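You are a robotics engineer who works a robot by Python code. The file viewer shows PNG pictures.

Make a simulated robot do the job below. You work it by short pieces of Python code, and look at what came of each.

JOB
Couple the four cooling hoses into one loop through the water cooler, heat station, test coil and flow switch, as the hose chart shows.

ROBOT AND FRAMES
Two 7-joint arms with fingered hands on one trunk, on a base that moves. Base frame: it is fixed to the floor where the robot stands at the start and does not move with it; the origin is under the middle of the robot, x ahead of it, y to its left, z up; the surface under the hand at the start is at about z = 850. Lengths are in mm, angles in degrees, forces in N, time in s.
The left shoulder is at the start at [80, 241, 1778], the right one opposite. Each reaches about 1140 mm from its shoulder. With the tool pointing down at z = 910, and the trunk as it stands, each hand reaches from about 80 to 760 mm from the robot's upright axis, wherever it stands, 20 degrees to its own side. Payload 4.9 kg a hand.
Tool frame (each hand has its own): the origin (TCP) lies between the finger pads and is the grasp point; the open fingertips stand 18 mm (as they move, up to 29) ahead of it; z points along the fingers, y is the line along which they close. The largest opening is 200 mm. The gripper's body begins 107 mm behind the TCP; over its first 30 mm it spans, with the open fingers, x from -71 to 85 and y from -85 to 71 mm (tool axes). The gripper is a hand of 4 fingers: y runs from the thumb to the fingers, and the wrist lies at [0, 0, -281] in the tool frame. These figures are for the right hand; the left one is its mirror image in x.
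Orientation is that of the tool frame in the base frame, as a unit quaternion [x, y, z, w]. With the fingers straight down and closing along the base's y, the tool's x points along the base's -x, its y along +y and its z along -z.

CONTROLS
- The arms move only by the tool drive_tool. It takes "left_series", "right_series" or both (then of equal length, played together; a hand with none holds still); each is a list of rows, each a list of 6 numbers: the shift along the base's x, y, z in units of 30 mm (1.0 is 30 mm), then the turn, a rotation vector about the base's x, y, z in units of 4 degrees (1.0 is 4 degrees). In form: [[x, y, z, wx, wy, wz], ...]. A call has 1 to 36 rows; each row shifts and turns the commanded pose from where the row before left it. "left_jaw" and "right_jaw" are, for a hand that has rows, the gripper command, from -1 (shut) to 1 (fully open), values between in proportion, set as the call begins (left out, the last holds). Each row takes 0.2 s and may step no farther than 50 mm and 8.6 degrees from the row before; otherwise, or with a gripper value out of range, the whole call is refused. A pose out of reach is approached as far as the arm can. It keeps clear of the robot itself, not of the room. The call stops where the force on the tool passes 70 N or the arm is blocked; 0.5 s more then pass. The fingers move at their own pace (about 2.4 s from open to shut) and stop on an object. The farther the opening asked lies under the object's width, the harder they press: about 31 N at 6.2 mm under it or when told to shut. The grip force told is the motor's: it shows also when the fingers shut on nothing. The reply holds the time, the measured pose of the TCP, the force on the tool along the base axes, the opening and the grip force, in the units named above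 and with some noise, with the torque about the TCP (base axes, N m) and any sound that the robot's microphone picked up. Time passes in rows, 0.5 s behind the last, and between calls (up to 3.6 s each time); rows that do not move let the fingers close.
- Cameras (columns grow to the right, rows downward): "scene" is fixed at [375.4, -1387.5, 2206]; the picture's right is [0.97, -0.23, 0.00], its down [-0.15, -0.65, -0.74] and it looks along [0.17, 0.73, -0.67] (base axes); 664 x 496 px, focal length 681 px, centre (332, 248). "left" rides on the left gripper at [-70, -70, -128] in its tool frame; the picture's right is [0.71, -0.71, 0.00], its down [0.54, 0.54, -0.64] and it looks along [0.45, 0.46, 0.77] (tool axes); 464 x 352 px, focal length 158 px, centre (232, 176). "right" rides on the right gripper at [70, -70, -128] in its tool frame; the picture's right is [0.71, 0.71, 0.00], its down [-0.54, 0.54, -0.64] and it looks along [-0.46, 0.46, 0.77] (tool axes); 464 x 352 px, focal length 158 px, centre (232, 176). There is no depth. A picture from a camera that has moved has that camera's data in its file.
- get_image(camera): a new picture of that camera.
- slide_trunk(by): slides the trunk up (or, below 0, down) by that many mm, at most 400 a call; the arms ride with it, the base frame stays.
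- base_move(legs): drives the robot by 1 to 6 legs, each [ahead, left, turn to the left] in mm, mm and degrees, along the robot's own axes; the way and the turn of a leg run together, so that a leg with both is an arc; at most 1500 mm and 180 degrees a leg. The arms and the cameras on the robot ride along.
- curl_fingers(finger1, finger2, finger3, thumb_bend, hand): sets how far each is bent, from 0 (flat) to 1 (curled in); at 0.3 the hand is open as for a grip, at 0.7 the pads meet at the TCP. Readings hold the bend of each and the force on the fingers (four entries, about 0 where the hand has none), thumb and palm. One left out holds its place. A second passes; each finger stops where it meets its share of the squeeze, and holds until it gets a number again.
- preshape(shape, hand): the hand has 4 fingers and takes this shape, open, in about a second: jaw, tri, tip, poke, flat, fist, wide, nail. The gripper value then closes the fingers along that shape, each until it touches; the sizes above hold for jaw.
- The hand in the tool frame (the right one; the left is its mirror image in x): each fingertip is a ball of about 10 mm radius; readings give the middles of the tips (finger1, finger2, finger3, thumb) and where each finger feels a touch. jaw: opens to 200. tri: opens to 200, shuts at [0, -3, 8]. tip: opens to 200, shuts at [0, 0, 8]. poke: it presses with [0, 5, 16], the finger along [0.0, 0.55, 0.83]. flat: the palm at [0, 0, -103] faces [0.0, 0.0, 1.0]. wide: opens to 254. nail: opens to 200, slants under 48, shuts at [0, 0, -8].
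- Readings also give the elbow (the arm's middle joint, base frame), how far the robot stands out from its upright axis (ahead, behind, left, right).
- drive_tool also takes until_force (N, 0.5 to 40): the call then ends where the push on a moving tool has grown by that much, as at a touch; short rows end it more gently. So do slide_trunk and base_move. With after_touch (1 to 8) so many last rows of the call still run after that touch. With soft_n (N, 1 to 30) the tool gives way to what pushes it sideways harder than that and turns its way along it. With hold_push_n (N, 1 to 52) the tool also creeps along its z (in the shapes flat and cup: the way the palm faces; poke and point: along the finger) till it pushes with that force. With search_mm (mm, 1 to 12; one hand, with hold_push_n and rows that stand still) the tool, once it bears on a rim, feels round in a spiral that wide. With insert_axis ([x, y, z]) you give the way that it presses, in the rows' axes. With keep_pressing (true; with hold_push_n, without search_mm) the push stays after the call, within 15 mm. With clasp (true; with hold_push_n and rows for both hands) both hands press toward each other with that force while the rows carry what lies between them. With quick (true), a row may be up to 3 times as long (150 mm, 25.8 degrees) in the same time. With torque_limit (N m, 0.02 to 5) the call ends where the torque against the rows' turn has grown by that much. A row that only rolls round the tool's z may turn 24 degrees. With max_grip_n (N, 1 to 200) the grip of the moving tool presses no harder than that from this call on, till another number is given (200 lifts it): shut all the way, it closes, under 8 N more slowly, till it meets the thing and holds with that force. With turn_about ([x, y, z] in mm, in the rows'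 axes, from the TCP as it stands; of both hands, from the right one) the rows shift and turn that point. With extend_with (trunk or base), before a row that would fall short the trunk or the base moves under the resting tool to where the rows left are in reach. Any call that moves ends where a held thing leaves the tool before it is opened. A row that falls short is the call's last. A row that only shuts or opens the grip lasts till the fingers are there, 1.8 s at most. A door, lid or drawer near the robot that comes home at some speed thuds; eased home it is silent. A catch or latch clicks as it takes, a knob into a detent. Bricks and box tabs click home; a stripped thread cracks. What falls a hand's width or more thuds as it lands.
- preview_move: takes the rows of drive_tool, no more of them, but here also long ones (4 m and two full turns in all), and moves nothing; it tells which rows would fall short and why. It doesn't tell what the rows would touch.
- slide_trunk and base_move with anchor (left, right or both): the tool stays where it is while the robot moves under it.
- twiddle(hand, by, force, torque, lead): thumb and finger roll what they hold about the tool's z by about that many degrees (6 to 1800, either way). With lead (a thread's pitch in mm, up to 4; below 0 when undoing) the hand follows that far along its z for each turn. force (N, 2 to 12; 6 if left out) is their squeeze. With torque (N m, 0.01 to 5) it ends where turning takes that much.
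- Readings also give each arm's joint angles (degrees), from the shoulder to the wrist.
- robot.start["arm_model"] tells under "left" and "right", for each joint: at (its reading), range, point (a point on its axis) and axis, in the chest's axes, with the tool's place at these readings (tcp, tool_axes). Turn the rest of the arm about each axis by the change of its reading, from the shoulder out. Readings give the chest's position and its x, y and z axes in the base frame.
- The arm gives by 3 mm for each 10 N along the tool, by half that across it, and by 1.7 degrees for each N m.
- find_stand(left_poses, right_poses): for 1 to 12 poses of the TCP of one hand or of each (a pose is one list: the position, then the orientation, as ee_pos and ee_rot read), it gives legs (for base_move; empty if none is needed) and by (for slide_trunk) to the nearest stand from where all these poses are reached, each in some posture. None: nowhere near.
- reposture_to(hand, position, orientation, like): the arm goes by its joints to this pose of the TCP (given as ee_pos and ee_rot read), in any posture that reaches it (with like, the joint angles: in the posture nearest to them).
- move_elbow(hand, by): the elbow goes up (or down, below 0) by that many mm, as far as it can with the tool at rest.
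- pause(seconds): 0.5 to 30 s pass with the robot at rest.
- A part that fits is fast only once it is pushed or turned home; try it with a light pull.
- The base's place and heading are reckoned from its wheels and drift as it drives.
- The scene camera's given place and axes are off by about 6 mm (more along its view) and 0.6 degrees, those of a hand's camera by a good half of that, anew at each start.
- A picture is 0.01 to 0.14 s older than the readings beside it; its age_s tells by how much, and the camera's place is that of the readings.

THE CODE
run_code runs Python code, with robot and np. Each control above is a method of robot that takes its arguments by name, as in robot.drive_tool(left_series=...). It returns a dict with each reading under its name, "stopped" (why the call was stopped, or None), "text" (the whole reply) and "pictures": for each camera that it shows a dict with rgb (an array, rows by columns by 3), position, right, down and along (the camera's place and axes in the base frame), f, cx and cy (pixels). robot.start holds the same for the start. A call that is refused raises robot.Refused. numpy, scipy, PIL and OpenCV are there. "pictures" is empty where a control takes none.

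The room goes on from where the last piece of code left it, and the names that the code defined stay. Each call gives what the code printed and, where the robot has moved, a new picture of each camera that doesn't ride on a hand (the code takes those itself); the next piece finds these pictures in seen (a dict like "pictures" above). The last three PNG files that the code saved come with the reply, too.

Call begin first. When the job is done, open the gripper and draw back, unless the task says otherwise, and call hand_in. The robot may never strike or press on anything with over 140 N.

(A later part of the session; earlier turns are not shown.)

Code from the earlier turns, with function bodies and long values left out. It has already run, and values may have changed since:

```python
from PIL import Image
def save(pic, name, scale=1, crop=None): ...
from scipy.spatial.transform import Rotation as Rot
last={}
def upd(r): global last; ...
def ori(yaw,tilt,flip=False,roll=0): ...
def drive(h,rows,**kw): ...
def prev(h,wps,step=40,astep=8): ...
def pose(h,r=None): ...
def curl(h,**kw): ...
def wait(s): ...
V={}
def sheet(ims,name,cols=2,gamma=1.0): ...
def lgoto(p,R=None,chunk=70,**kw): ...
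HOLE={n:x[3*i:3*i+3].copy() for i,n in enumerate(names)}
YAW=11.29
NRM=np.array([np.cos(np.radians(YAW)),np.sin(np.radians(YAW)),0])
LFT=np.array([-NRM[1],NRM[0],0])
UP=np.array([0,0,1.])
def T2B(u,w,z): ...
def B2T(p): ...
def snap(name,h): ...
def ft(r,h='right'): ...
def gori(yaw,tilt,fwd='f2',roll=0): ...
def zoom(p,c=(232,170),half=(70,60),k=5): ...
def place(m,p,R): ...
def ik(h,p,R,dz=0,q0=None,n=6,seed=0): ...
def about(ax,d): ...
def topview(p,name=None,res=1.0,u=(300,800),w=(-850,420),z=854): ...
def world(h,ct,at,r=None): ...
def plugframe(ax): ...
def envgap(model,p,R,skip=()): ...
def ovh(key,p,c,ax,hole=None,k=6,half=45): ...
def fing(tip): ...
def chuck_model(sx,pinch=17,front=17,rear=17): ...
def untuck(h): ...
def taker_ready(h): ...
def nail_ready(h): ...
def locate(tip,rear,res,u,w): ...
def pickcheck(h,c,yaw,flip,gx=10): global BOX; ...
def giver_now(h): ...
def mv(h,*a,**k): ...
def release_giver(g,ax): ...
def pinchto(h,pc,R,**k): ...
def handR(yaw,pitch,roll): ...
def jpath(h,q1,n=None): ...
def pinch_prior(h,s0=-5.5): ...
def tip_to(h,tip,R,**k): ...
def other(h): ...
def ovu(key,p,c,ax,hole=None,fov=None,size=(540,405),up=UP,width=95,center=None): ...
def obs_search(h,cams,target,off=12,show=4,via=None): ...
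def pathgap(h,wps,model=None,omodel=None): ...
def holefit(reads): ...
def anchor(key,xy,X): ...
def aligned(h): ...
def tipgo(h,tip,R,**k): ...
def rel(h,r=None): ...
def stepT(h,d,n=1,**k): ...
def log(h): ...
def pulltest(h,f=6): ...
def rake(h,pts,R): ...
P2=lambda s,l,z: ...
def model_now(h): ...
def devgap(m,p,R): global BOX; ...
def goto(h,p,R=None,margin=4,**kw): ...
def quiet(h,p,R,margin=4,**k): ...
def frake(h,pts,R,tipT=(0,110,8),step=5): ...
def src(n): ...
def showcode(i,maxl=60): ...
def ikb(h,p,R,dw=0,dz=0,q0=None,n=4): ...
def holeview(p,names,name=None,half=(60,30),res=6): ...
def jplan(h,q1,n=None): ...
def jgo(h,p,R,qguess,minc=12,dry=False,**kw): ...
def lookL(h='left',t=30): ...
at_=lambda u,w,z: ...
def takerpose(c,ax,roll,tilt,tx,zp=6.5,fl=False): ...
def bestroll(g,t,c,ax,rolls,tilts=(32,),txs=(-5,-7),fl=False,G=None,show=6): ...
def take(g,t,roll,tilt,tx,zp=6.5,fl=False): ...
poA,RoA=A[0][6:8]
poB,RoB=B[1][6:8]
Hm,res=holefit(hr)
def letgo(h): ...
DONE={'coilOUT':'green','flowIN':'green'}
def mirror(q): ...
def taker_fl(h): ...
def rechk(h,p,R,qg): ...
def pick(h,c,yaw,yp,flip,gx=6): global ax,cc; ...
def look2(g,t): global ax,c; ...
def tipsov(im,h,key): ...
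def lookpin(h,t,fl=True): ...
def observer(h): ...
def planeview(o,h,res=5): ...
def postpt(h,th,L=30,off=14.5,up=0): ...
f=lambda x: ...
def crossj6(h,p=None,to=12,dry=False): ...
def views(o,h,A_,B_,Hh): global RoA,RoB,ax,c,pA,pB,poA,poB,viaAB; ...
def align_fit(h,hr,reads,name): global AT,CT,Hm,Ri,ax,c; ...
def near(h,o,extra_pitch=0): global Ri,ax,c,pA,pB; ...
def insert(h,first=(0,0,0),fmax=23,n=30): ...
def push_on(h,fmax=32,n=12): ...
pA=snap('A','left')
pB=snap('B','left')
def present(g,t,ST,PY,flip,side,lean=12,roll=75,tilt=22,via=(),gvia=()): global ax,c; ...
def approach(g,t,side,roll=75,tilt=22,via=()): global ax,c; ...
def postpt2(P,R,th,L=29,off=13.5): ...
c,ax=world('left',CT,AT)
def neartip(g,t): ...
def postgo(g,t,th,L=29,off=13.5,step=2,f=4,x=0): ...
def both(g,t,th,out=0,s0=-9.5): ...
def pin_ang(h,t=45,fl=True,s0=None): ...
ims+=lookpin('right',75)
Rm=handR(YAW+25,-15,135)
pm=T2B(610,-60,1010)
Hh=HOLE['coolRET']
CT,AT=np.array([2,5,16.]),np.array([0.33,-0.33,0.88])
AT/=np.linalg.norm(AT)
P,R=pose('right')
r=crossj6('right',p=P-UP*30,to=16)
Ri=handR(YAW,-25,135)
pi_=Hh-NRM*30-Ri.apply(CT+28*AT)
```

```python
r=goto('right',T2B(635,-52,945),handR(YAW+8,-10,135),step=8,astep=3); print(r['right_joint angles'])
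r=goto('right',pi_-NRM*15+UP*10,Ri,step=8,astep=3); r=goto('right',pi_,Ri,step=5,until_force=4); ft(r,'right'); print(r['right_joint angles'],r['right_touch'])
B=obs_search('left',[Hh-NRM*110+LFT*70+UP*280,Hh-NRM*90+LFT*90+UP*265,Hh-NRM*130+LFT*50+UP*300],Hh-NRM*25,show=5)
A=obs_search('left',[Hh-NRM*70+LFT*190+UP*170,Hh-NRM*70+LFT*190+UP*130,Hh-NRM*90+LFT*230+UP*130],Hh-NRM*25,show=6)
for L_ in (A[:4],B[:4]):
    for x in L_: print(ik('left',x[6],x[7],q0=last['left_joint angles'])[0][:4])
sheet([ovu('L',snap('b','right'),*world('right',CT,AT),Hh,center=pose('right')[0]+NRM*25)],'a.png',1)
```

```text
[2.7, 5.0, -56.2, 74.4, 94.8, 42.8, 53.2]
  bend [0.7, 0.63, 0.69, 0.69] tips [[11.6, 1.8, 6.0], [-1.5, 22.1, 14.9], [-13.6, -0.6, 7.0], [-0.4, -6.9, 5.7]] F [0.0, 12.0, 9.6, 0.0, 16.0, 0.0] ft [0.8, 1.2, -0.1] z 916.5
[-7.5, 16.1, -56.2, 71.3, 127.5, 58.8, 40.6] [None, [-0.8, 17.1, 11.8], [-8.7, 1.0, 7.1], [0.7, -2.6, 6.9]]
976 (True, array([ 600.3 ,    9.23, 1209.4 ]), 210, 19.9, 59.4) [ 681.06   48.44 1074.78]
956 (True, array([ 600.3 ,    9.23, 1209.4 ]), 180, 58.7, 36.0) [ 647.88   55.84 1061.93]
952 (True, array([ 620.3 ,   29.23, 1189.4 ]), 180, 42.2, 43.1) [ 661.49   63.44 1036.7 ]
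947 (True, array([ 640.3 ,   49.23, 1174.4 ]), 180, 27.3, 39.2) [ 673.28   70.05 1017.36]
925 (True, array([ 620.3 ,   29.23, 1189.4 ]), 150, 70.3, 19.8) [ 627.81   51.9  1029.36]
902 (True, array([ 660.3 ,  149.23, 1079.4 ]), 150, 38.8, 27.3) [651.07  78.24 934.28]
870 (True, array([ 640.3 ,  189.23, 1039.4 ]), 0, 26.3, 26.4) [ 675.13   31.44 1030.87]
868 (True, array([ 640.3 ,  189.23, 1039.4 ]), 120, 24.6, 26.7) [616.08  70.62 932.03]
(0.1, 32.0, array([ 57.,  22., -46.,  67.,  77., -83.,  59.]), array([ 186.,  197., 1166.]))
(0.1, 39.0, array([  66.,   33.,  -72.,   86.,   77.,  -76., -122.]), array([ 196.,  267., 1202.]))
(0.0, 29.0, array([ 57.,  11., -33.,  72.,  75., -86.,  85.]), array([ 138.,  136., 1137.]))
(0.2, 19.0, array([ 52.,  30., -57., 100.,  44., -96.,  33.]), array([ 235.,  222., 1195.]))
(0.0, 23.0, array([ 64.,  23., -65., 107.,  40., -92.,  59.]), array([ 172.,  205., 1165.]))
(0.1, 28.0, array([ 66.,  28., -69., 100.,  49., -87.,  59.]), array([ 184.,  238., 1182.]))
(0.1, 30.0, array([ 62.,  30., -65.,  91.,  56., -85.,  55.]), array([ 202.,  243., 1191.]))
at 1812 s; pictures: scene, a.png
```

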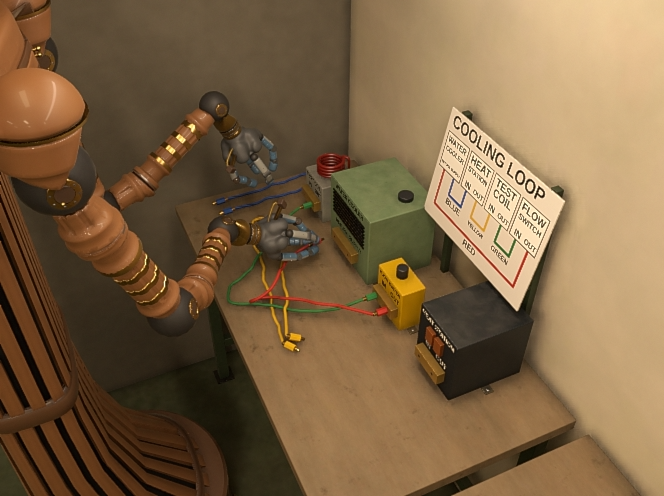

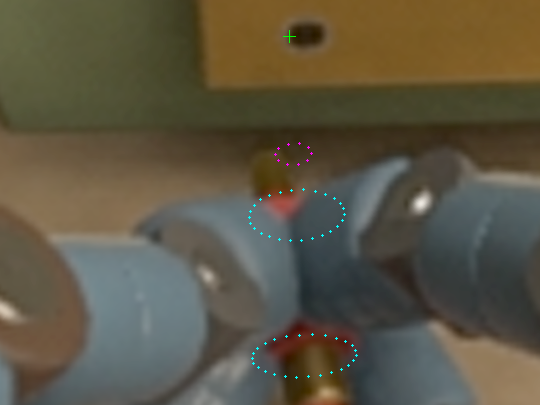

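```python
A0=list(A[0]); A0[6]=A0[6]+UP*22+LFT*10-NRM*5
print(views('left','right',A0,B[1],Hh)); print(B2T(last['left_elbow']))
```

```text
((-27.3, 13, 10), 36.0) every row is in reach
left fingertips at the last pose, as now bent (base frame): [[655.0, 162.0, 1072.0], [649.0, 208.0, 1054.0], [604.0, 196.0, 1038
False
[ 111.62   72.35 1124.1 ]
at 1812 s; pictures: scene
```

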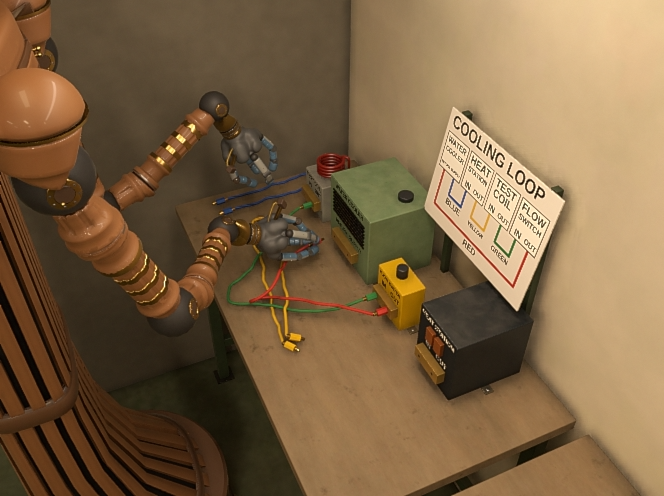

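```python
def views(o,h,A_,B_,Hh,lat=60):
    global poA,RoA,poB,RoB,pA,pB,c,ax,viaAB
    poA,RoA=A_[6:8]; poB,RoB=B_[6:8]; side=(1 if o=='left' else -1)
    M=place(model_now(h),*pose(h))
    wA=poA+LFT*lat*side+UP*40-NRM*(40 if lat else 10)
    Rm=Rot.from_rotvec((RoB*RoA.inv()).as_rotvec()/2)*RoA; viaAB=((poA+poB)/2+UP*25-NRM*10+LFT*15*side*(lat>0),Rm)
    g=pathgap(o,[(wA,RoA),(poA,RoA),viaAB,(poB,RoB)],None,M); pv=prev(o,[(wA,RoA),(poA,RoA),viaAB,(poB,RoB)]); print(g,pv[:150])
    if g[0][0]<12 or g[1]<12 or not pv.startswith('every'): return False
    mv(o,wA,RoA); r=mv(o,poA,RoA,step=15,until_force=5); wait(.5); pA=snap('A',o)
    mv(o,*viaAB,step=15); r=mv(o,poB,RoB,step=15,until_force=5); wait(.5); pB=snap('B',o)
    c,ax=world(h,CT,AT)
    sheet([ovu('A',pA,c,ax,Hh,width=110),ovu('B',pB,c,ax,Hh,up=NRM,width=120,center=Hh-NRM*35),ovu('L',snap('b',h),c,ax,Hh,center=c+ax*8)],'a.png',2); ft(last,h); return True
A=obs_search('left',[Hh-NRM*70+LFT*170+UP*175,Hh-NRM*80+LFT*180+UP*150,Hh-NRM*70+LFT*175+UP*130],Hh-NRM*25,show=8)
for x in A[:6]: print(B2T(x[6]-x[7].apply([0,0,290])))
```

```text
905 (True, array([ 660.3 ,  129.23, 1084.4 ]), 150, 38.2, 16.2) [652.22  68.52 934.63]
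900 (True, array([ 650.3 ,  139.23, 1059.4 ]), 150, 20.4, 17.8) [649.44  62.97 916.69]
[ 571.12  296.53 1094.41]
[ 555.26  303.25 1048.95]
at 1812 s; pictures: scene
```

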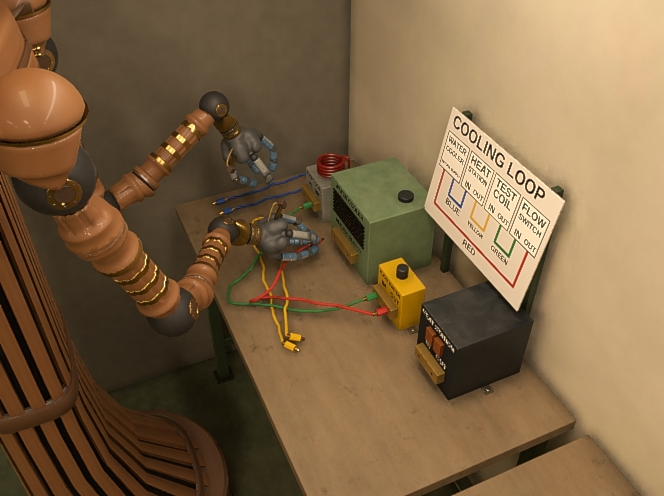

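```python
A0=list(A[0]); A0[6]=A0[6]+UP*18+LFT*6
print(views('left','right',A0,B[1],Hh,lat=0)); print(B2T(last['left_elbow']))
```

```text
((38.2, 3, 3), 22.3) every row is in reach
left fingertips at the last pose, as now bent (base frame): [[655.0, 162.0, 1072.0], [649.0, 208.0, 1055.0], [604.0, 196.0, 1039
  bend [0.7, 0.63, 0.69, 0.69] tips [[11.6, 1.8, 6.0], [-1.5, 22.1, 14.9], [-13.6, -0.6, 7.0], [-0.4, -6.9, 5.7]] F [0.0, 11.9, 9.7, 0.0, 15.9, 0.1] ft [0.9, 0.9, 0.5] z 916.3
True
[ 181.47   87.67 1139.8 ]
at 1828 s; pictures: scene, a.png
```

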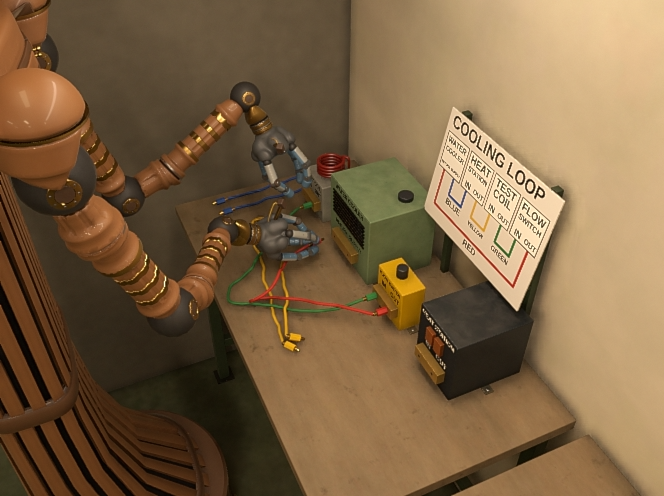

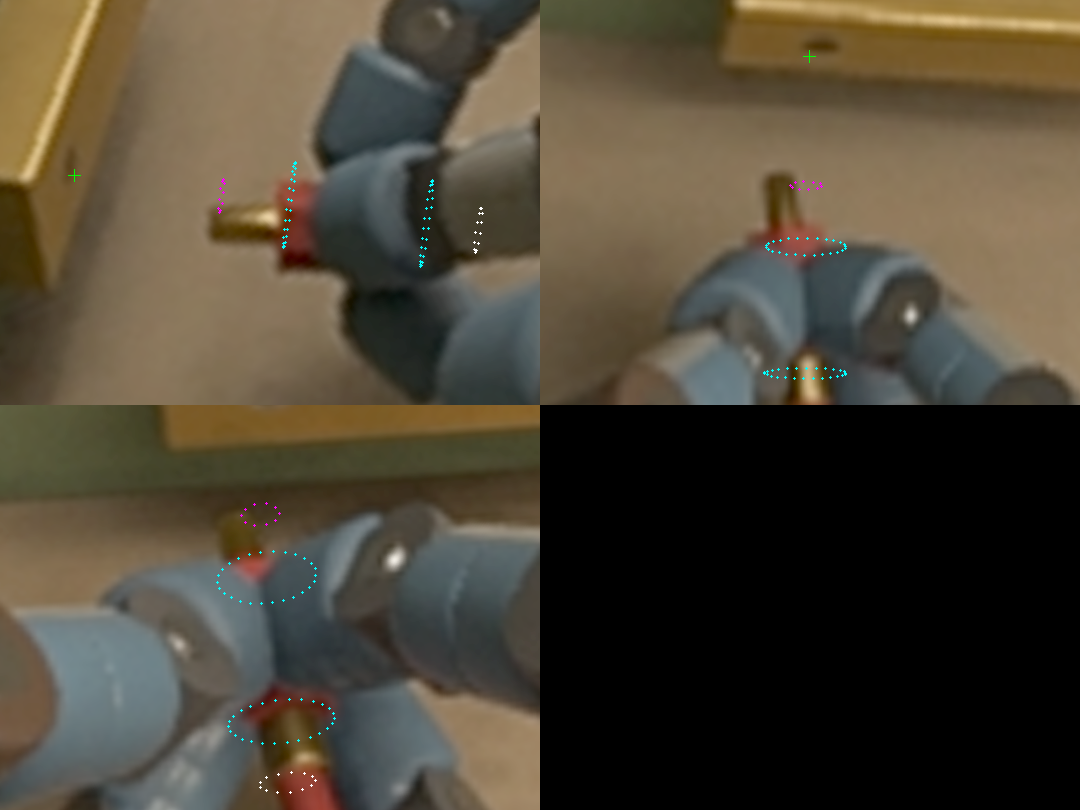

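```python
im=ovu('L',V['b'],c,ax,Hh,center=pose('right')[0]+NRM*25)
align_fit('right',{'A':(71,162),'B':(280,45),'L':(306,35)},{'A':[(28,211,224),(14,280,224)],'B':[(28,239,174),(14,247,233),(None,268,385)],'L':[(None,272,160),(-24.5,327,400)]},'coolRET')
Image.fromarray(im).save('b.png')
```

```text
hole [ 1.92 -3.26 -0.45] [array([-0.2,  0.4]), array([0.4, 0.6]), array([-0.3, -0.8])]
fit [668.96  93.1  905.18] [ 0.94  0.33 -0.08] res [-0.3  0.4  0.6  0.6  0.4 -0.5  0.6 -0.3  1.1 -0.6 -0.7 -0.3  0.3  0.1 -0.3 -0.5 -0.4]
tip-hole [-30.32   8.13  -5.94] axis [ 0.99  0.13 -0.08]
[ 1.06  5.33 19.57] [ 0.16 -0.34  0.93]
z axis [ 0.93 -0.12 -0.36] (7.4, 11, 4) (27.4, 11, 4)
(np.float64(24.1), 10, 14)
at 1828 s; pictures: a.png, b.png
```

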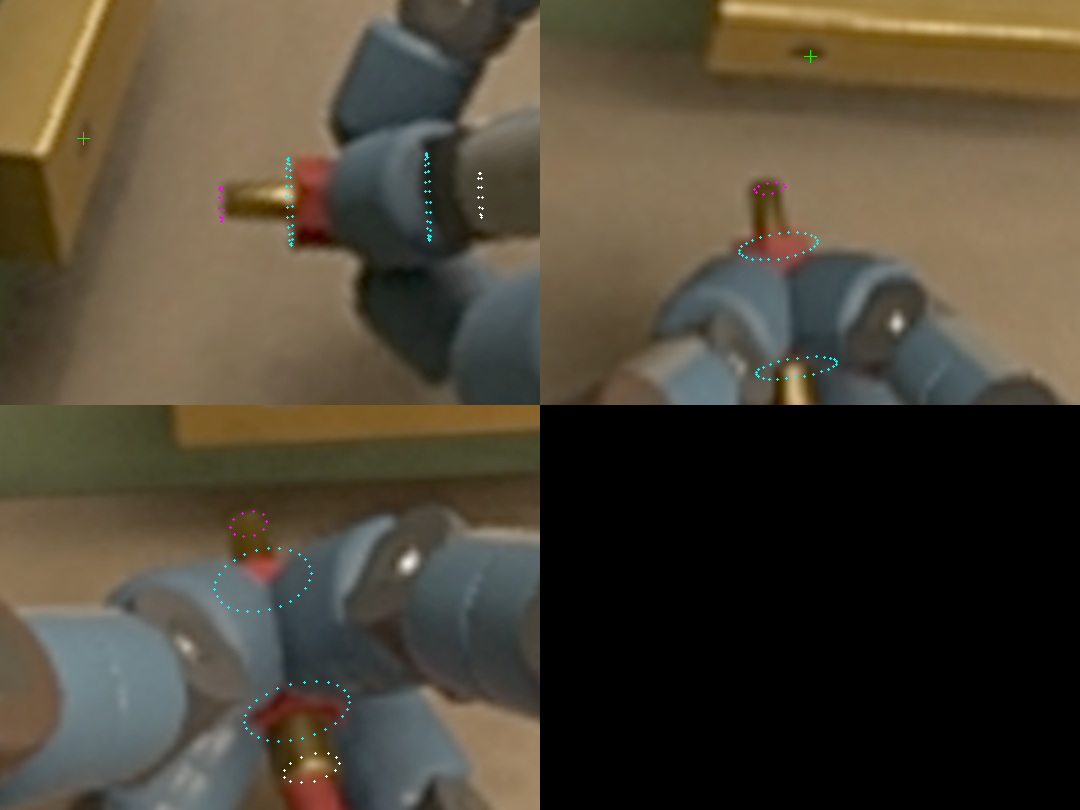

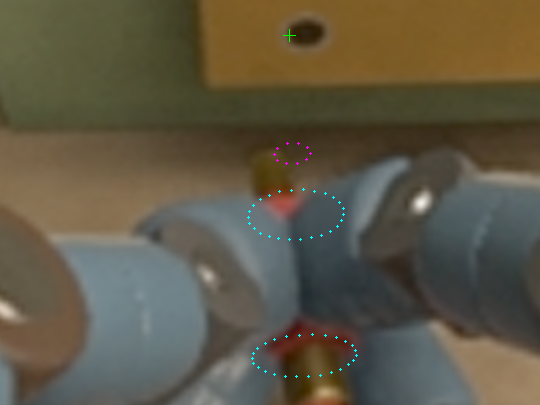

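```python
print(prev('right',[(Hm-NRM*15-Ri.apply(CT+28*AT),Ri),(Hm+NRM*16-Ri.apply(CT+28*AT),Ri)])[:200])
near('right','left',0); print(last['right_joint angles'])
```

```text
every row is in reach
right fingertips at the last pose, as now bent (base frame): [[706.0, 92.0, 924.0], [706.0, 87.0, 899.0], [700.0, 112.0, 908.0], [705.0, 107.0, 922.0]]
  bend [0.7, 0.63, 0.69, 0.69] tips [[11.6, 1.8, 6.0], [-1.5, 22.1, 14.9], [-13.6, -0.6, 7.0], [-0.4, -6.9, 5.7]] F [0.1, 11.9, 9.6, 0.1, 15.9, 0.1] ft [-0.3, 0.2, 0.4] z 918.2
[-4.21 -1.32  0.06] [ 1. -0. -0.]
[-16.7, 22.8, -53.9, 60.3, 125.5, 66.5, 52.9]
at 1839 s; pictures: scene, a.png
```

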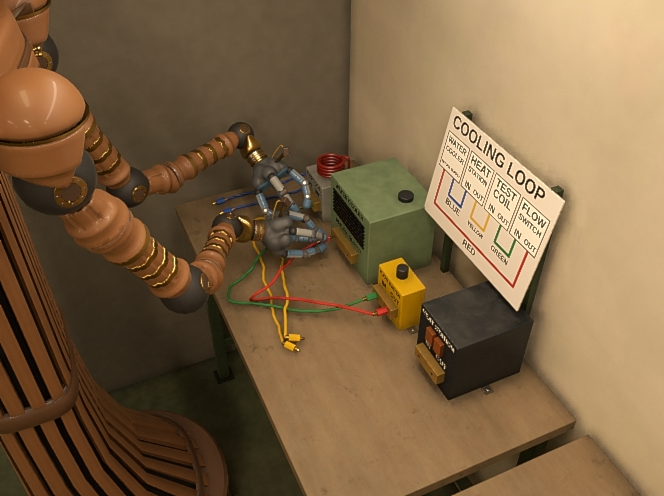

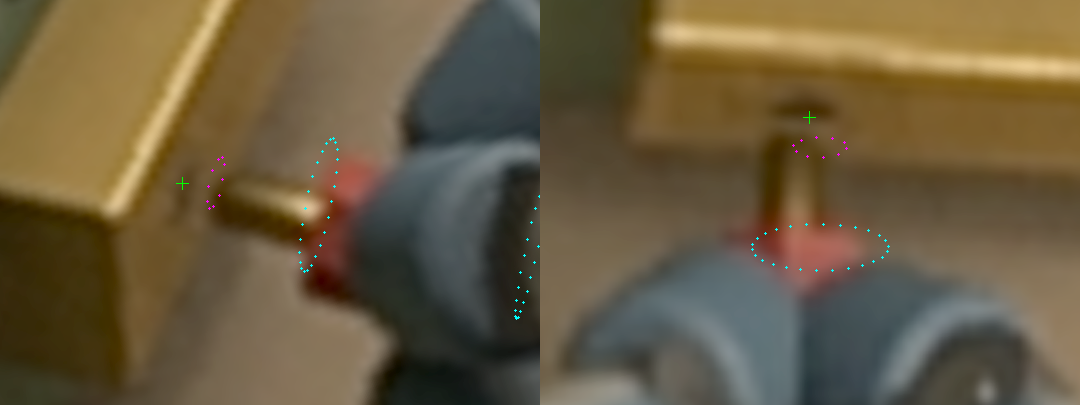

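```python
def insert(h,first=(0,0,0),fmax=19,n=26):
    if any(first): stepT(h,first); log(h)
    for i in range(n):
        F=B2T(last[h+'_ft_force']); k=0.12 if rel(h)[0]>3 else 0
        r=stepT(h,(1.5,np.clip(F[1]*k,-.5,.5),np.clip((F[2]+.5)*k,-.5,.5)),2); log(h); F=B2T(r[h+'_ft_force'])
        if 'snap' in r['text']: return True
        if F[0]<-16:
            r=wait(.5); F=B2T(r[h+'_ft_force'])
            if 'snap' in r['text']: log(h); return True
        if F[0]<-fmax or (rel(h)[0]<3 and F[0]<-6) or rel(h)[0]>19: break
    return False
sn=insert('right',(0,-1.8,-2.3)); print(sn); ft(last,'right')
sheet([ovu('A',snap('A','left'),Hm-NRM*14,NRM,Hm,width=90,center=Hm-NRM*20),ovu('L',snap('b','right'),Hm-NRM*14,NRM,Hm,center=Hm-NRM*20)],'a.png',2)
```

```text
[-3.7  -1.32 -1.24] F [ 1.37 -0.27  0.1 ] [0.0, 11.9, 9.7, 0.0, 15.9, 0.0] []
[-2.73 -1.05 -1.22] F [ 0.59  0.39 -0.5 ] [0.0, 11.9, 9.7, 0.0, 16.0, 0.0] []
[ 0.09 -1.2  -1.62] F [ 0.88  0.33 -0.6 ] [0.0, 11.9, 9.5, 0.1, 15.9, 0.0] []
[ 0.51 -0.67 -1.62] F [ 1.18 -0.23  0.2 ] [0.0, 11.9, 9.5, 0.0, 15.9, 0.1] []
[ 2.02 -1.75 -1.04] F [0.73 0.06 0.3 ] [0.1, 11.8, 9.5, 0.0, 15.9, 0.0] []
[ 2.95 -2.67 -1.77] F [ 0.14 -0.33 -0.5 ] [0.0, 11.9, 9.8, 0.1, 15.6, 0.0] []
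[ 3.87 -1.12 -1.07] F [-0.51  0.51 -1.2 ] [0.1, 11.8, 10.0, 0.0, 15.7, 0.0] []
[ 4.83 -1.92 -1.87] F [-3.47  0.49 -1.1 ] [0.1, 11.9, 10.1, 0.1, 16.2, 0.1] []
[ 5.78 -0.75 -1.6 ] F [-5.35  0.25  0.3 ] [0.0, 11.7, 10.4, 0.0, 16.3, 0.0] []
[ 6.02 -0.46 -1.46] F [-5.57 -0.83  0.2 ] [0.2, 11.6, 10.4, 0.0, 16.1, 0.1] []
[ 6.36 -0.79 -2.18] F [-8.45 -0.96  0.3 ] [0.0, 11.6, 10.7, 0.0, 16.5, 0.0] []
[ 7.18 -1.81 -3.36] F [-7.43 -0.96  1.5 ] [0.0, 11.7, 10.6, 0.0, 17.1, 0.0] []
[ 8.26 -1.48 -1.68] F [-8.35  0.55  1.  ] [0.0, 11.4, 10.8, 0.0, 16.9, 0.0] []
[ 8.48 -1.42 -1.38] F [-10.    -0.04   1.3 ] [0.0, 11.5, 11.0, 0.1, 16.9, 0.0] []
[ 9.33 -1.2  -0.83] F [-13.16  -1.55   2.  ] [0.1, 11.4, 11.4, 0.0, 17.2, 0.0] []
[ 9.9  -0.95 -0.61] F [-15.36  -1.83   2.1 ] [0.0, 11.8, 11.9, 0.0, 17.4, 0.0] []
[11.8  -1.02 -0.11] F [-15.94  -1.2    1.9 ] [0.0, 11.9, 12.3, 0.0, 18.4, 0.0] []
[13.08 -1.15 -0.58] F [-18.36  -1.03   2.9 ] [0.0, 12.0, 12.5, 0.0, 19.3, 0.1] []
[13.71 -0.05  0.32] F [-18.34   0.09   3.9 ] [0.0, 12.0, 12.5, 0.0, 19.4, 0.0] []
[14.56 -1.45 -0.38] F [-18.24   0.07   2.7 ] [0.1, 12.0, 12.7, 0.1, 19.2, 0.0] []
[18.7  -0.15 -0.2 ] F [-11.79   0.21   2.  ] [0.0, 12.1, 12.4, 0.0, 19.1, 0.0] ['heard: snap']
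True
  bend [0.7, 0.62, 0.69, 0.69] tips [[11.4, 4.0, 4.7], [-1.0, 23.8, 13.8], [-14.5, 1.4, 7.2], [0.1, -4.7, 4.7]] F [0.0, 12.1, 12.4, 0.0, 19.1, 0.0] ft [-11.6, -2.1, 2.0] z 918.9
at 1854 s; pictures: scene, a.png
```

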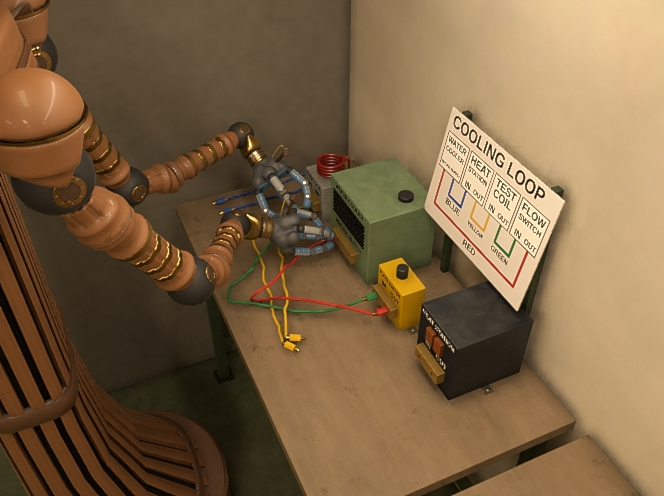

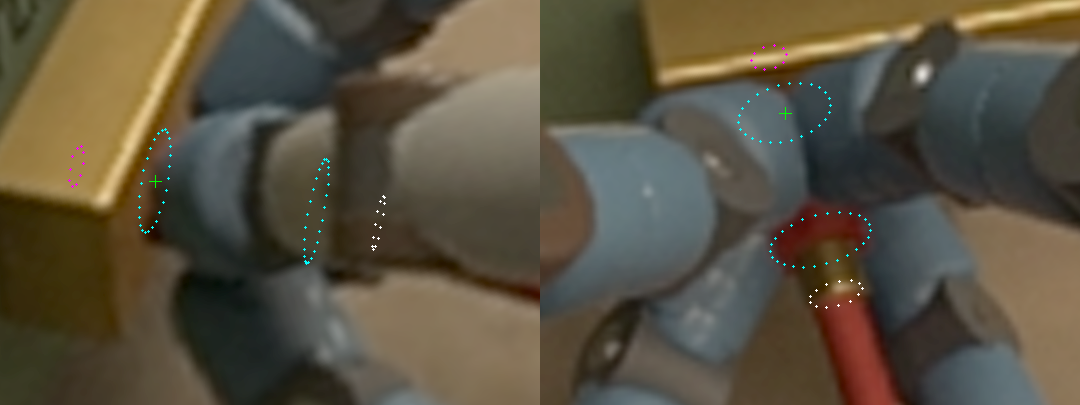

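```python
print('pull',pulltest('right'))
mv('left',*viaAB,step=15); r=mv('left',poB+UP*40+LFT*25,RoB,step=15,until_force=5)
letgo('right'); wait(.5)
im2=ovu('B',snap('B','left'),Hm-NRM*14,NRM,Hm,up=NRM,center=Hm-NRM*22,width=100)
sheet([im2,zoom(snap('b','right'),(232,150),(135,101),2)],'a.png',2)
topview(snap('s','scene'),'b.png',1.0)
```

```text
[18.58 -0.29  0.08] F [-7.9   1.78  0.4 ] [0.1, 12.0, 12.2, 0.0, 18.9, 0.0] []
[18.58 -0.29  0.08] F [-8.02  1.19  0.9 ] [0.0, 12.0, 12.2, 0.0, 19.0, 0.1] []
[18.28 -0.4   0.27] F [-3.14  1.65 -0.2 ] [0.0, 11.7, 11.9, 0.1, 18.5, 0.0] []
[18.26 -0.49  0.27] F [-2.2   1.76  0.5 ] [0.0, 11.7, 11.7, 0.1, 18.5, 0.1] []
[18.59 -1.89  0.87] F [0.06 3.86 0.6 ] [0.0, 11.1, 11.9, 0.1, 19.0, 0.0] []
[18.37 -2.1   0.99] F [2.06 4.18 0.1 ] [0.0, 10.9, 11.7, 0.0, 18.9, 0.0] []
[18.27 -2.03  1.07] F [ 3.59  3.16 -0.2 ] [0.0, 10.9, 11.3, 0.0, 18.4, 0.0] []
[18.04 -2.27  1.12] F [ 5.82  3.63 -0.8 ] [0.0, 10.7, 11.0, 0.1, 18.0, 0.1] []
[17.55 -1.73  1.31] F [ 7.92  2.4  -1.8 ] [0.0, 10.9, 10.5, 0.0, 17.6, 0.0] []
pull True
[17.49 -2.03  1.61] F [ 5.51  3.59 -0.8 ] [0.0, 10.7, 10.5, 0.1, 18.0, 0.0] []
[14.56 -2.79  0.33] F [ 1.8  -0.67  0.4 ] [0.0, 0.0, 0.0, 0.1, 0.1, 0.0] []
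[ 2.76 -2.18  3.31] F [0.88 0.84 0.1 ] [0.0, 0.1, 0.0, 0.0, 0.0, 0.1] []
[ 2.82 -2.45  3.22] F [ 1.63  0.49 -0.1 ] [0.0, 0.0, 0.0, 0.0, 0.0, 0.1] []
[-19.7   -3.36   4.22] F [2.04 0.   0.7 ] [0.1, 0.0, 0.0, 0.0, 0.0, 0.0] []
None
[-30.53  -2.9   59.16] F [-0.33 -0.14 -0.7 ] [0.1, 0.0, 0.0, 0.0, 0.0, 0.1] []
None
at 1874 s; pictures: scene, a.png, b.png
```

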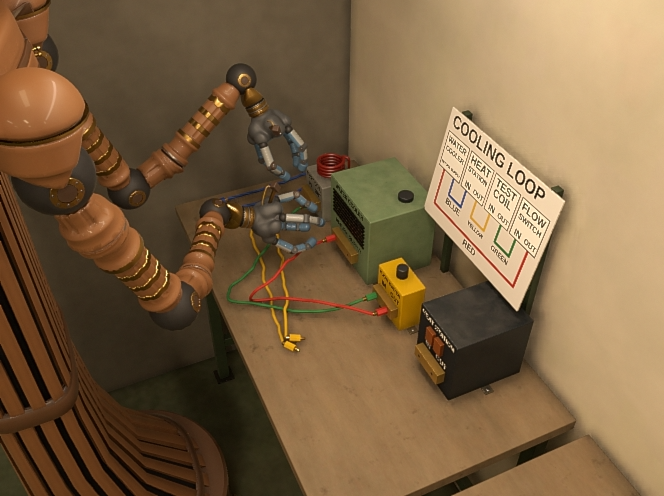

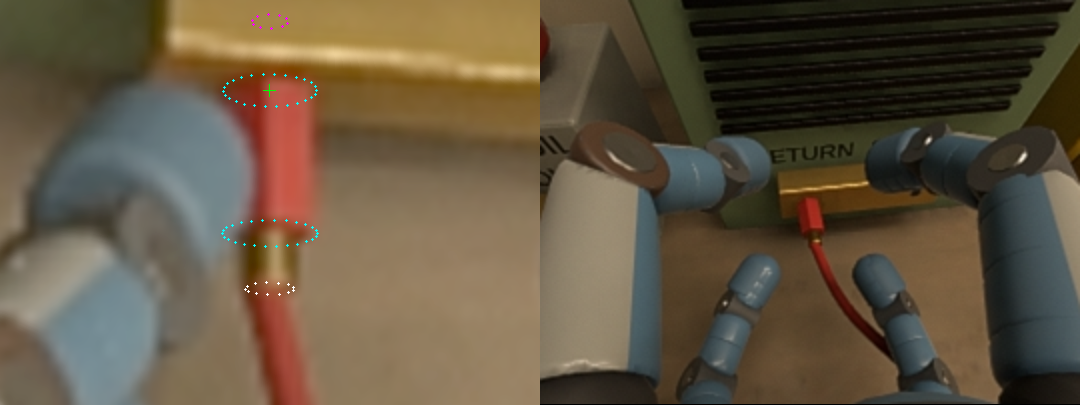

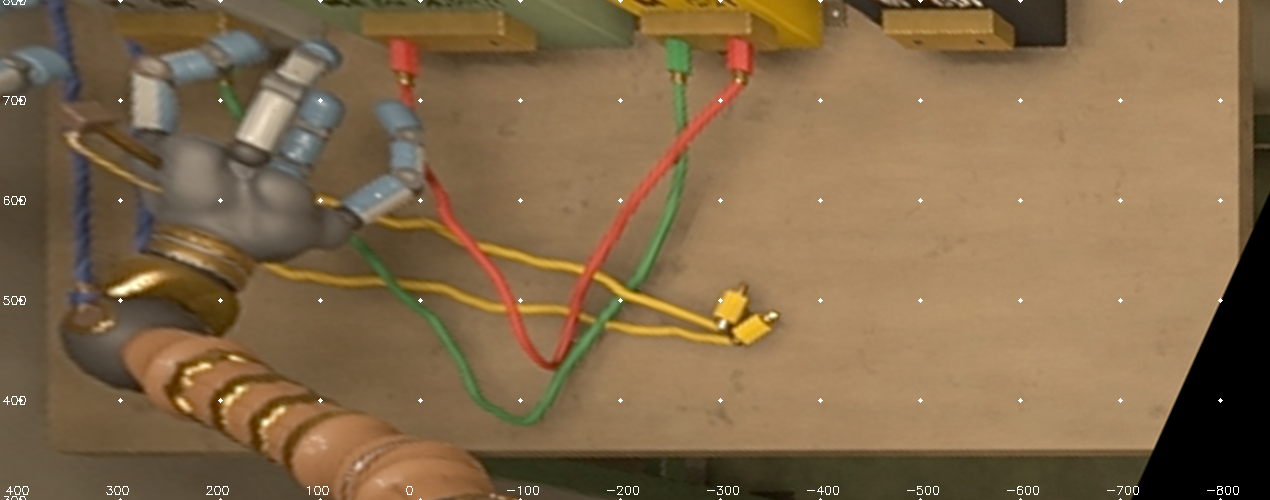

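```python
DONE['coolRET']='red'
r=lgoto(T2B(580,120,1110),about(LFT,-25)*ori(YAW+100,0,True)); print(r['left_joint angles'],B2T(r['left_elbow']))
r=goto('right',T2B(600,-200,1010),handR(YAW+10,-25,110)); print(r['right_joint angles'])
r=upd(robot.slide_trunk(by=75)); print(r['stopped'],r['chest position'])
Rf=gori(YAW,-12); at_=lambda u,w,z:T2B(u,w,z)-Rf.apply((0,110,8))
Rm=gori(YAW,20); pm=T2B(500,-400,1020)
print(prev('right',[(pm,Rm),(at_(486,-330,950),Rf)]))
for qg in ([-20,5,0,100,0,-80,0],[25,50,-100,90,57,-75,58],[25,50,-100,90,-120,75,-120]): jgo('right',pm,Rm,qg,dry=True)
print(ik('right',at_(486,-240,860),Rf,q0=[-20,5,0,100,0,-80,0])[0][:4],ik('right',at_(486,-240,860),Rf,q0=[25,50,-100,90,57,-75,58])[0][:4])
```

```text
[25.5, 3.6, -16.2, 127.7, 4.7, -106.0, 3.8] [ 122.78   69.51 1125.3 ]
[4.3, -16.3, -28.2, 109.8, 152.4, 31.8, -47.8]
None [13.6, -186.6, 1641.8]
right hand would fall short: row 2, 3, 4, 5, 6 (row 2: joint 1, 5 at its end (1 is at the shoulder); short by 50.0 mm and 24.0 degrees; another posture of the arm reaches the last pose; with extend_with the robot looks for a place from which the rows are in reach)
right fingertips at the last pose, as now bent (base frame): [[426.0, -205.0, 974.0], [478.0, -240.0, 965.0], [444.0, -293.0, 974.0], [392.0, -258.0, 984.0]]
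target (0.0, 27.0, array([ 18., -12., -20., 119.,  -4., -88.,  -0.]), array([  -1., -400., 1196.]))
gaps (112.4, 5, 0) 143.8 zmin 1019.0
target (0.0, 21.0, array([  67.,   58., -126.,  119.,   25.,  -73.,   71.]), array([ 217., -756., 1383.]))
gaps (106.5, 8, 0) -6.7 zmin 1018.0
target (0.1, 11.0, array([  59.,   67., -130.,  119., -153.,   67.,  -97.]), array([ 280., -761., 1445.]))
gaps (98.4, 5, 0) 74.8 zmin 1017.0
(0.0, 12.0, array([ -32.,   -3.,    5.,   94.,    6., -103.,   27.]), array([  67., -423., 1193.])) (0.0, 30.0, array([  42.,   43., -117.,   94.,   50.,  -79.,   68.]), array([ 287., -601., 1302.]))
at 1881 s; pictures: scene
```

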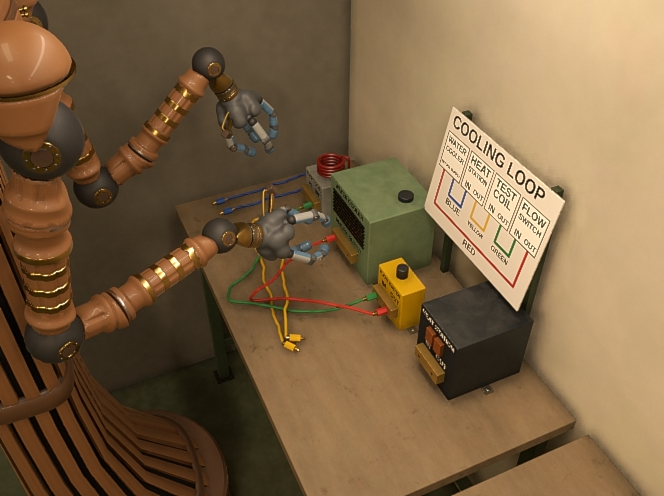

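```python
def rake_ready(h):
    drive(h,[[0]*6]*2,max_grip_n=200); curl(h,finger2=0.3,thumb_bend=0.66,finger1=0.66,finger3=0.66); ft(wait(2),h)
jgo('right',pm,Rm,[-20,5,0,100,0,-80,0]); rake_ready('right')
Rf=gori(YAW+45,-12); at_=lambda u,w,z:T2B(u,w,z)-Rf.apply((0,110,8))
print(prev('right',[(at_(540,-330,950),Rf),(at_(486,-240,900),Rf),(at_(486,-240,858),Rf),(at_(580,-300,858),Rf)]))
r=goto('right',at_(560,-340,950),Rf); wait(.5); print(r['right_joint angles'])
a=snap('t','right'); topview(a,'a.png',3,u=(400,660),w=(-420,-120),z=854)
```

```text
target (0.0, 27.0, array([ 18., -12., -20., 119.,  -4., -88.,  -0.]), array([  -1., -400., 1196.]))
gaps (112.4, 5, 0) 143.8 zmin 1019.0
[-30.9, -12.6, 21.0, 118.9, 0.9, -87.3, 10.9] [ 504.1  -397.18 1015.9 ]
  bend [0.66, 0.3, 0.66, 0.66] tips [[19.9, 0.1, 9.6], [0.0, 109.6, 8.3], [-20.4, 0.1, 8.6], [0.2, -19.9, 8.0]] F [0.1, 0.0, 0.0, 0.0, 0.0, 0.1] ft [-0.2, 0.1, 1.4] z 1015.4
every row is in reach
right fingertips at the last pose, as now bent (base frame): [[552.0, -258.0, 880.0], [629.0, -180.0, 858.0], [586.0, -280.0, 880.0], [558.0, -285.0, 885.0]]
[-31.1, 3.6, 25.1, 100.3, -9.8, -112.5, -42.4]
at 1897 s; pictures: scene, a.png
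```

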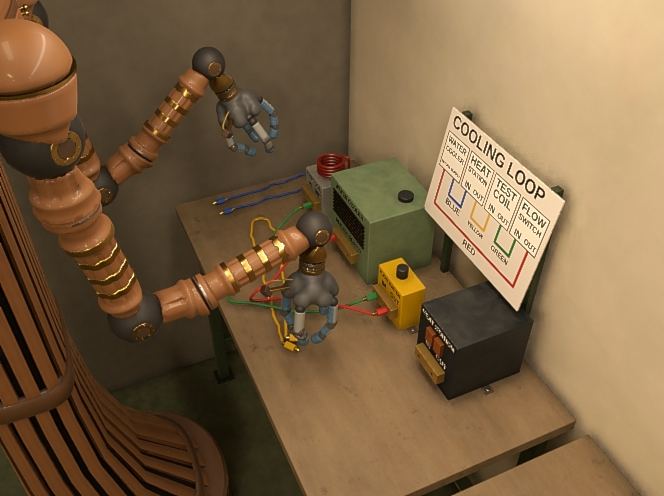

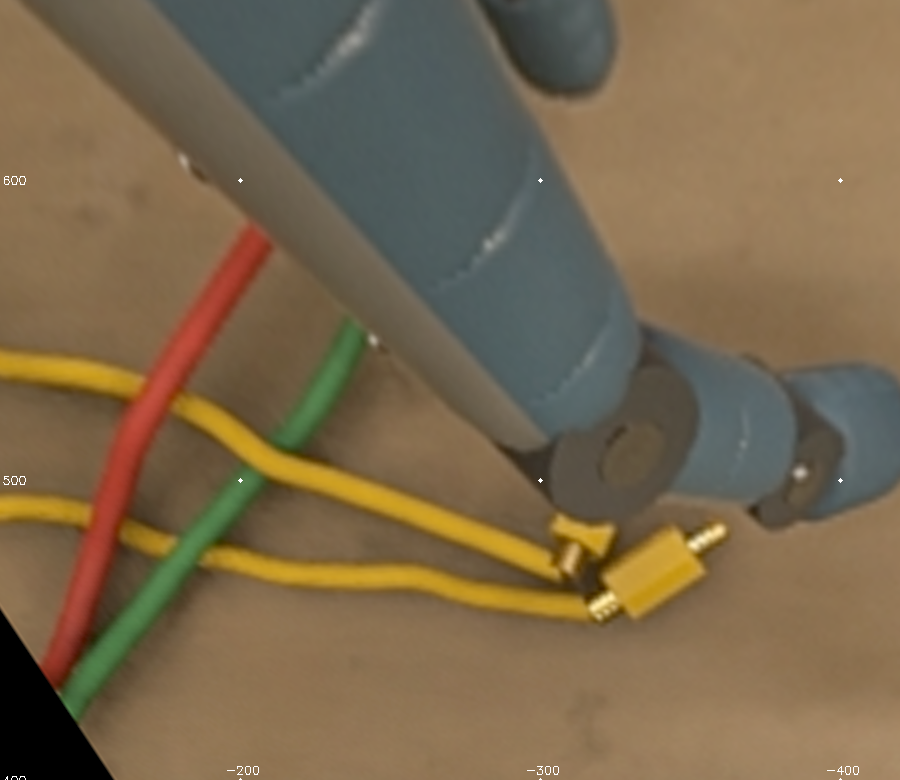

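```python
goto('right',at_(500,-260,915),Rf)
z=frake('right',[(484,-231),(508,-265),(550,-288),(585,-297)],Rf)
ft(last); s1=snap('s1','scene')
p,_=pose('right'); quiet('right',p-NRM*6+UP*28,Rf,step=4); goto('right',at_(620,-400,945),Rf); wait(.5)
a=snap('t','right'); topview(a,'a.png',3,u=(400,660),w=(-420,-120),z=854)
```

```text
stopped in row 11 (right hand): the force on the tool changed by as much as was asked; the [ 408.93 -304.35  890.8 ] [-0.3, -0.1, 1.2]
z 861.304533204176 [0.0, 0.1, 0.0, 0.1, 0.1, 0.1]
  bend [0.66, 0.3, 0.66, 0.66] tips [[18.5, 0.1, 9.1], [0.0, 109.6, 8.3], [-20.4, 0.1, 8.6], [0.2, -19.9, 8.0]] F [0.0, 0.0, 0.0, 0.0, 0.0, 0.1] ft [-0.8, 0.4, 0.8] z 893.4
at 1915 s; pictures: scene, a.png
```

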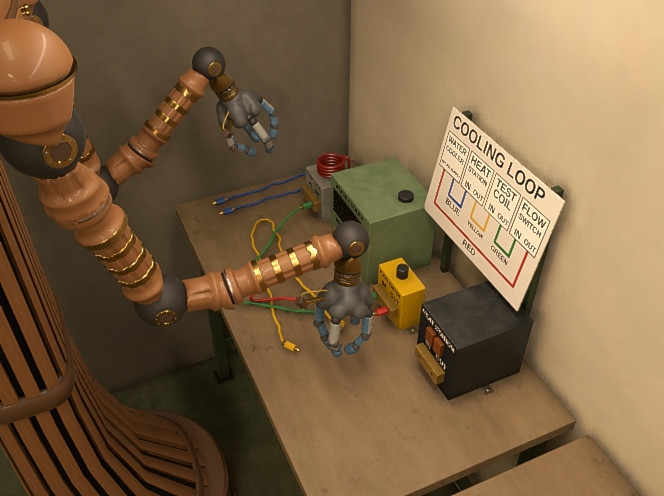

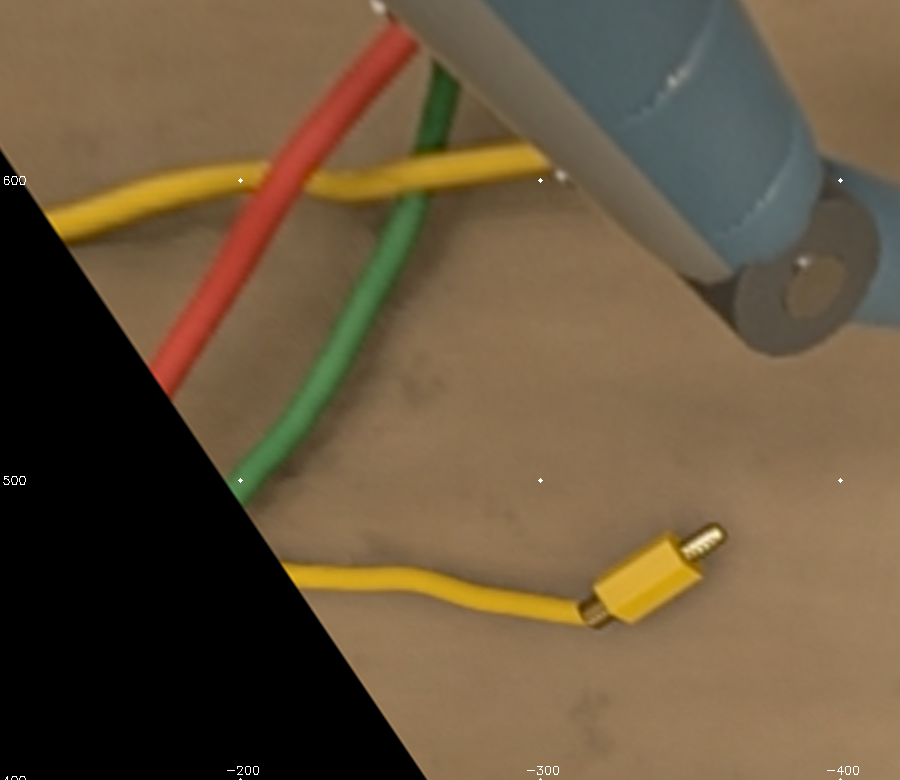

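```python
Rp=ori(YAW-90,0,False)
print(prev('right',[(T2B(560,-400,1010),about(LFT,-12)*Rp)]))
goto('right',T2B(560,-400,1010),about(LFT,-12)*Rp); nail_ready('right')
r=goto('right',T2B(570,-370,965),Rp); wait(.5); print(r['right_joint angles'])
a=snap('t','right'); topview(a,'a.png',3,u=(480,740),w=(-460,-160),z=857.4)
s=snap('s','scene'); save(s,'b.png',4,(260,250,420,370))
```

```text
every row is in reach
right fingertips at the last pose, as now bent (base frame): [[624.0, -264.0, 1001.0], [733.0, -262.0, 1025.0], [632.0, -302.0, 1001.0], [609.0, -286.0, 998.0]]
  bend [0.0, 0.7, 0.0, 0.59] f2 [0.5, 25.3, -7.9] th [-0.1, -24.6, -8.6] F [0.0, 0.0, 0.0, 0.0, 0.1, 0.1] w 29.8 ft [0.7, -0.4, -0.9] z 1009.6
[-28.1, 9.0, 24.1, 93.0, -3.6, -100.8, 2.9]
at 1927 s; pictures: scene, a.png, b.png
```

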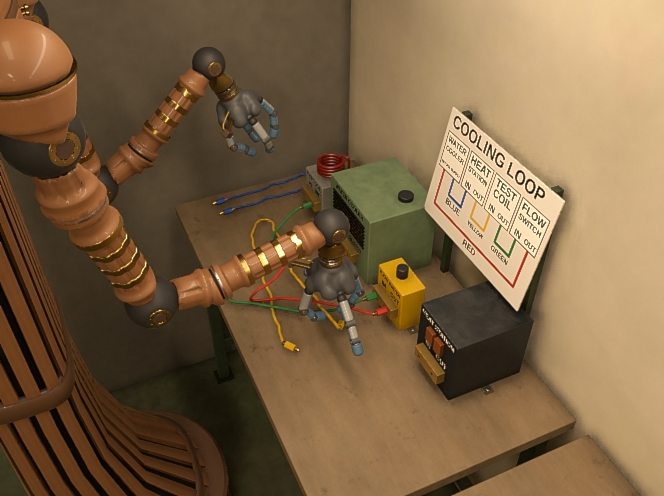

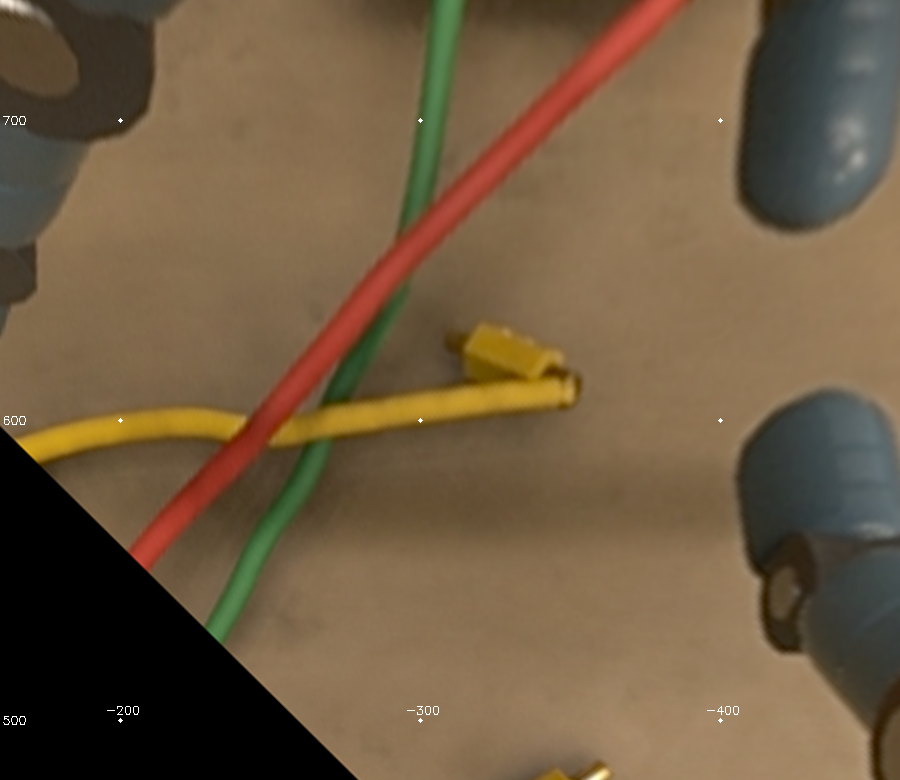

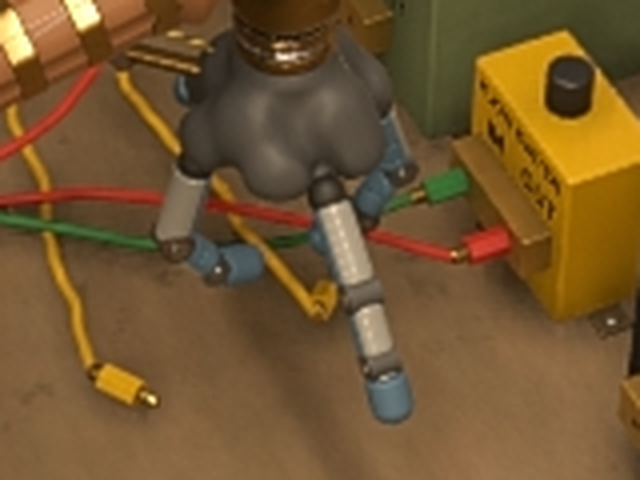

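```python
goto('right',T2B(560,-470,1010),about(LFT,-12)*Rp)
curl('left',finger1=0.68,finger2=0.68,finger3=0.68,thumb_bend=0.68); ft(wait(1),'left')
Rr=handR(YAW,-72,-45)
print(prev('left',[(T2B(610,-150,980),Rr),(T2B(630,-150,860),Rr),(T2B(545,-150,860),Rr)])[:200])
r=lgoto(T2B(600,-140,985),Rr); wait(.5); print(r['left_joint angles'],B2T(r['left_elbow']))
b=snap('t','left'); a=snap('a','right'); s=snap('s','scene')
sheet([topview(b,None,1.6,u=(400,740),w=(-340,20),z=856),topview(s,None,1.6,u=(400,740),w=(-340,20),z=856)],'a.png',2)
```

```text
bend [0.68, 0.68, 0.68, 0.68] tips [[-14.9, -0.2, 8.1], [0.2, 14.6, 8.3], [14.8, -0.1, 8.2], [0.6, -13.8, 8.4]] F [0.1, 0.0, 0.1, 0.1, 0.0, 0.0] ft [-0.4, 1.0, 0.0] z 1184.7
every row is in reach
left fingertips at the last pose, as now bent (base frame): [[578.0, -47.0, 856.0], [574.0, -27.0, 856.0], [554.0, -31.0, 849.0], [559.0, -51.0, 849.0]]
[5.7, 5.7, -30.3, 97.8, -4.9, -86.1, 69.6] [ 135.7    37.66 1204.4 ]
at 1937 s; pictures: scene, a.png
```

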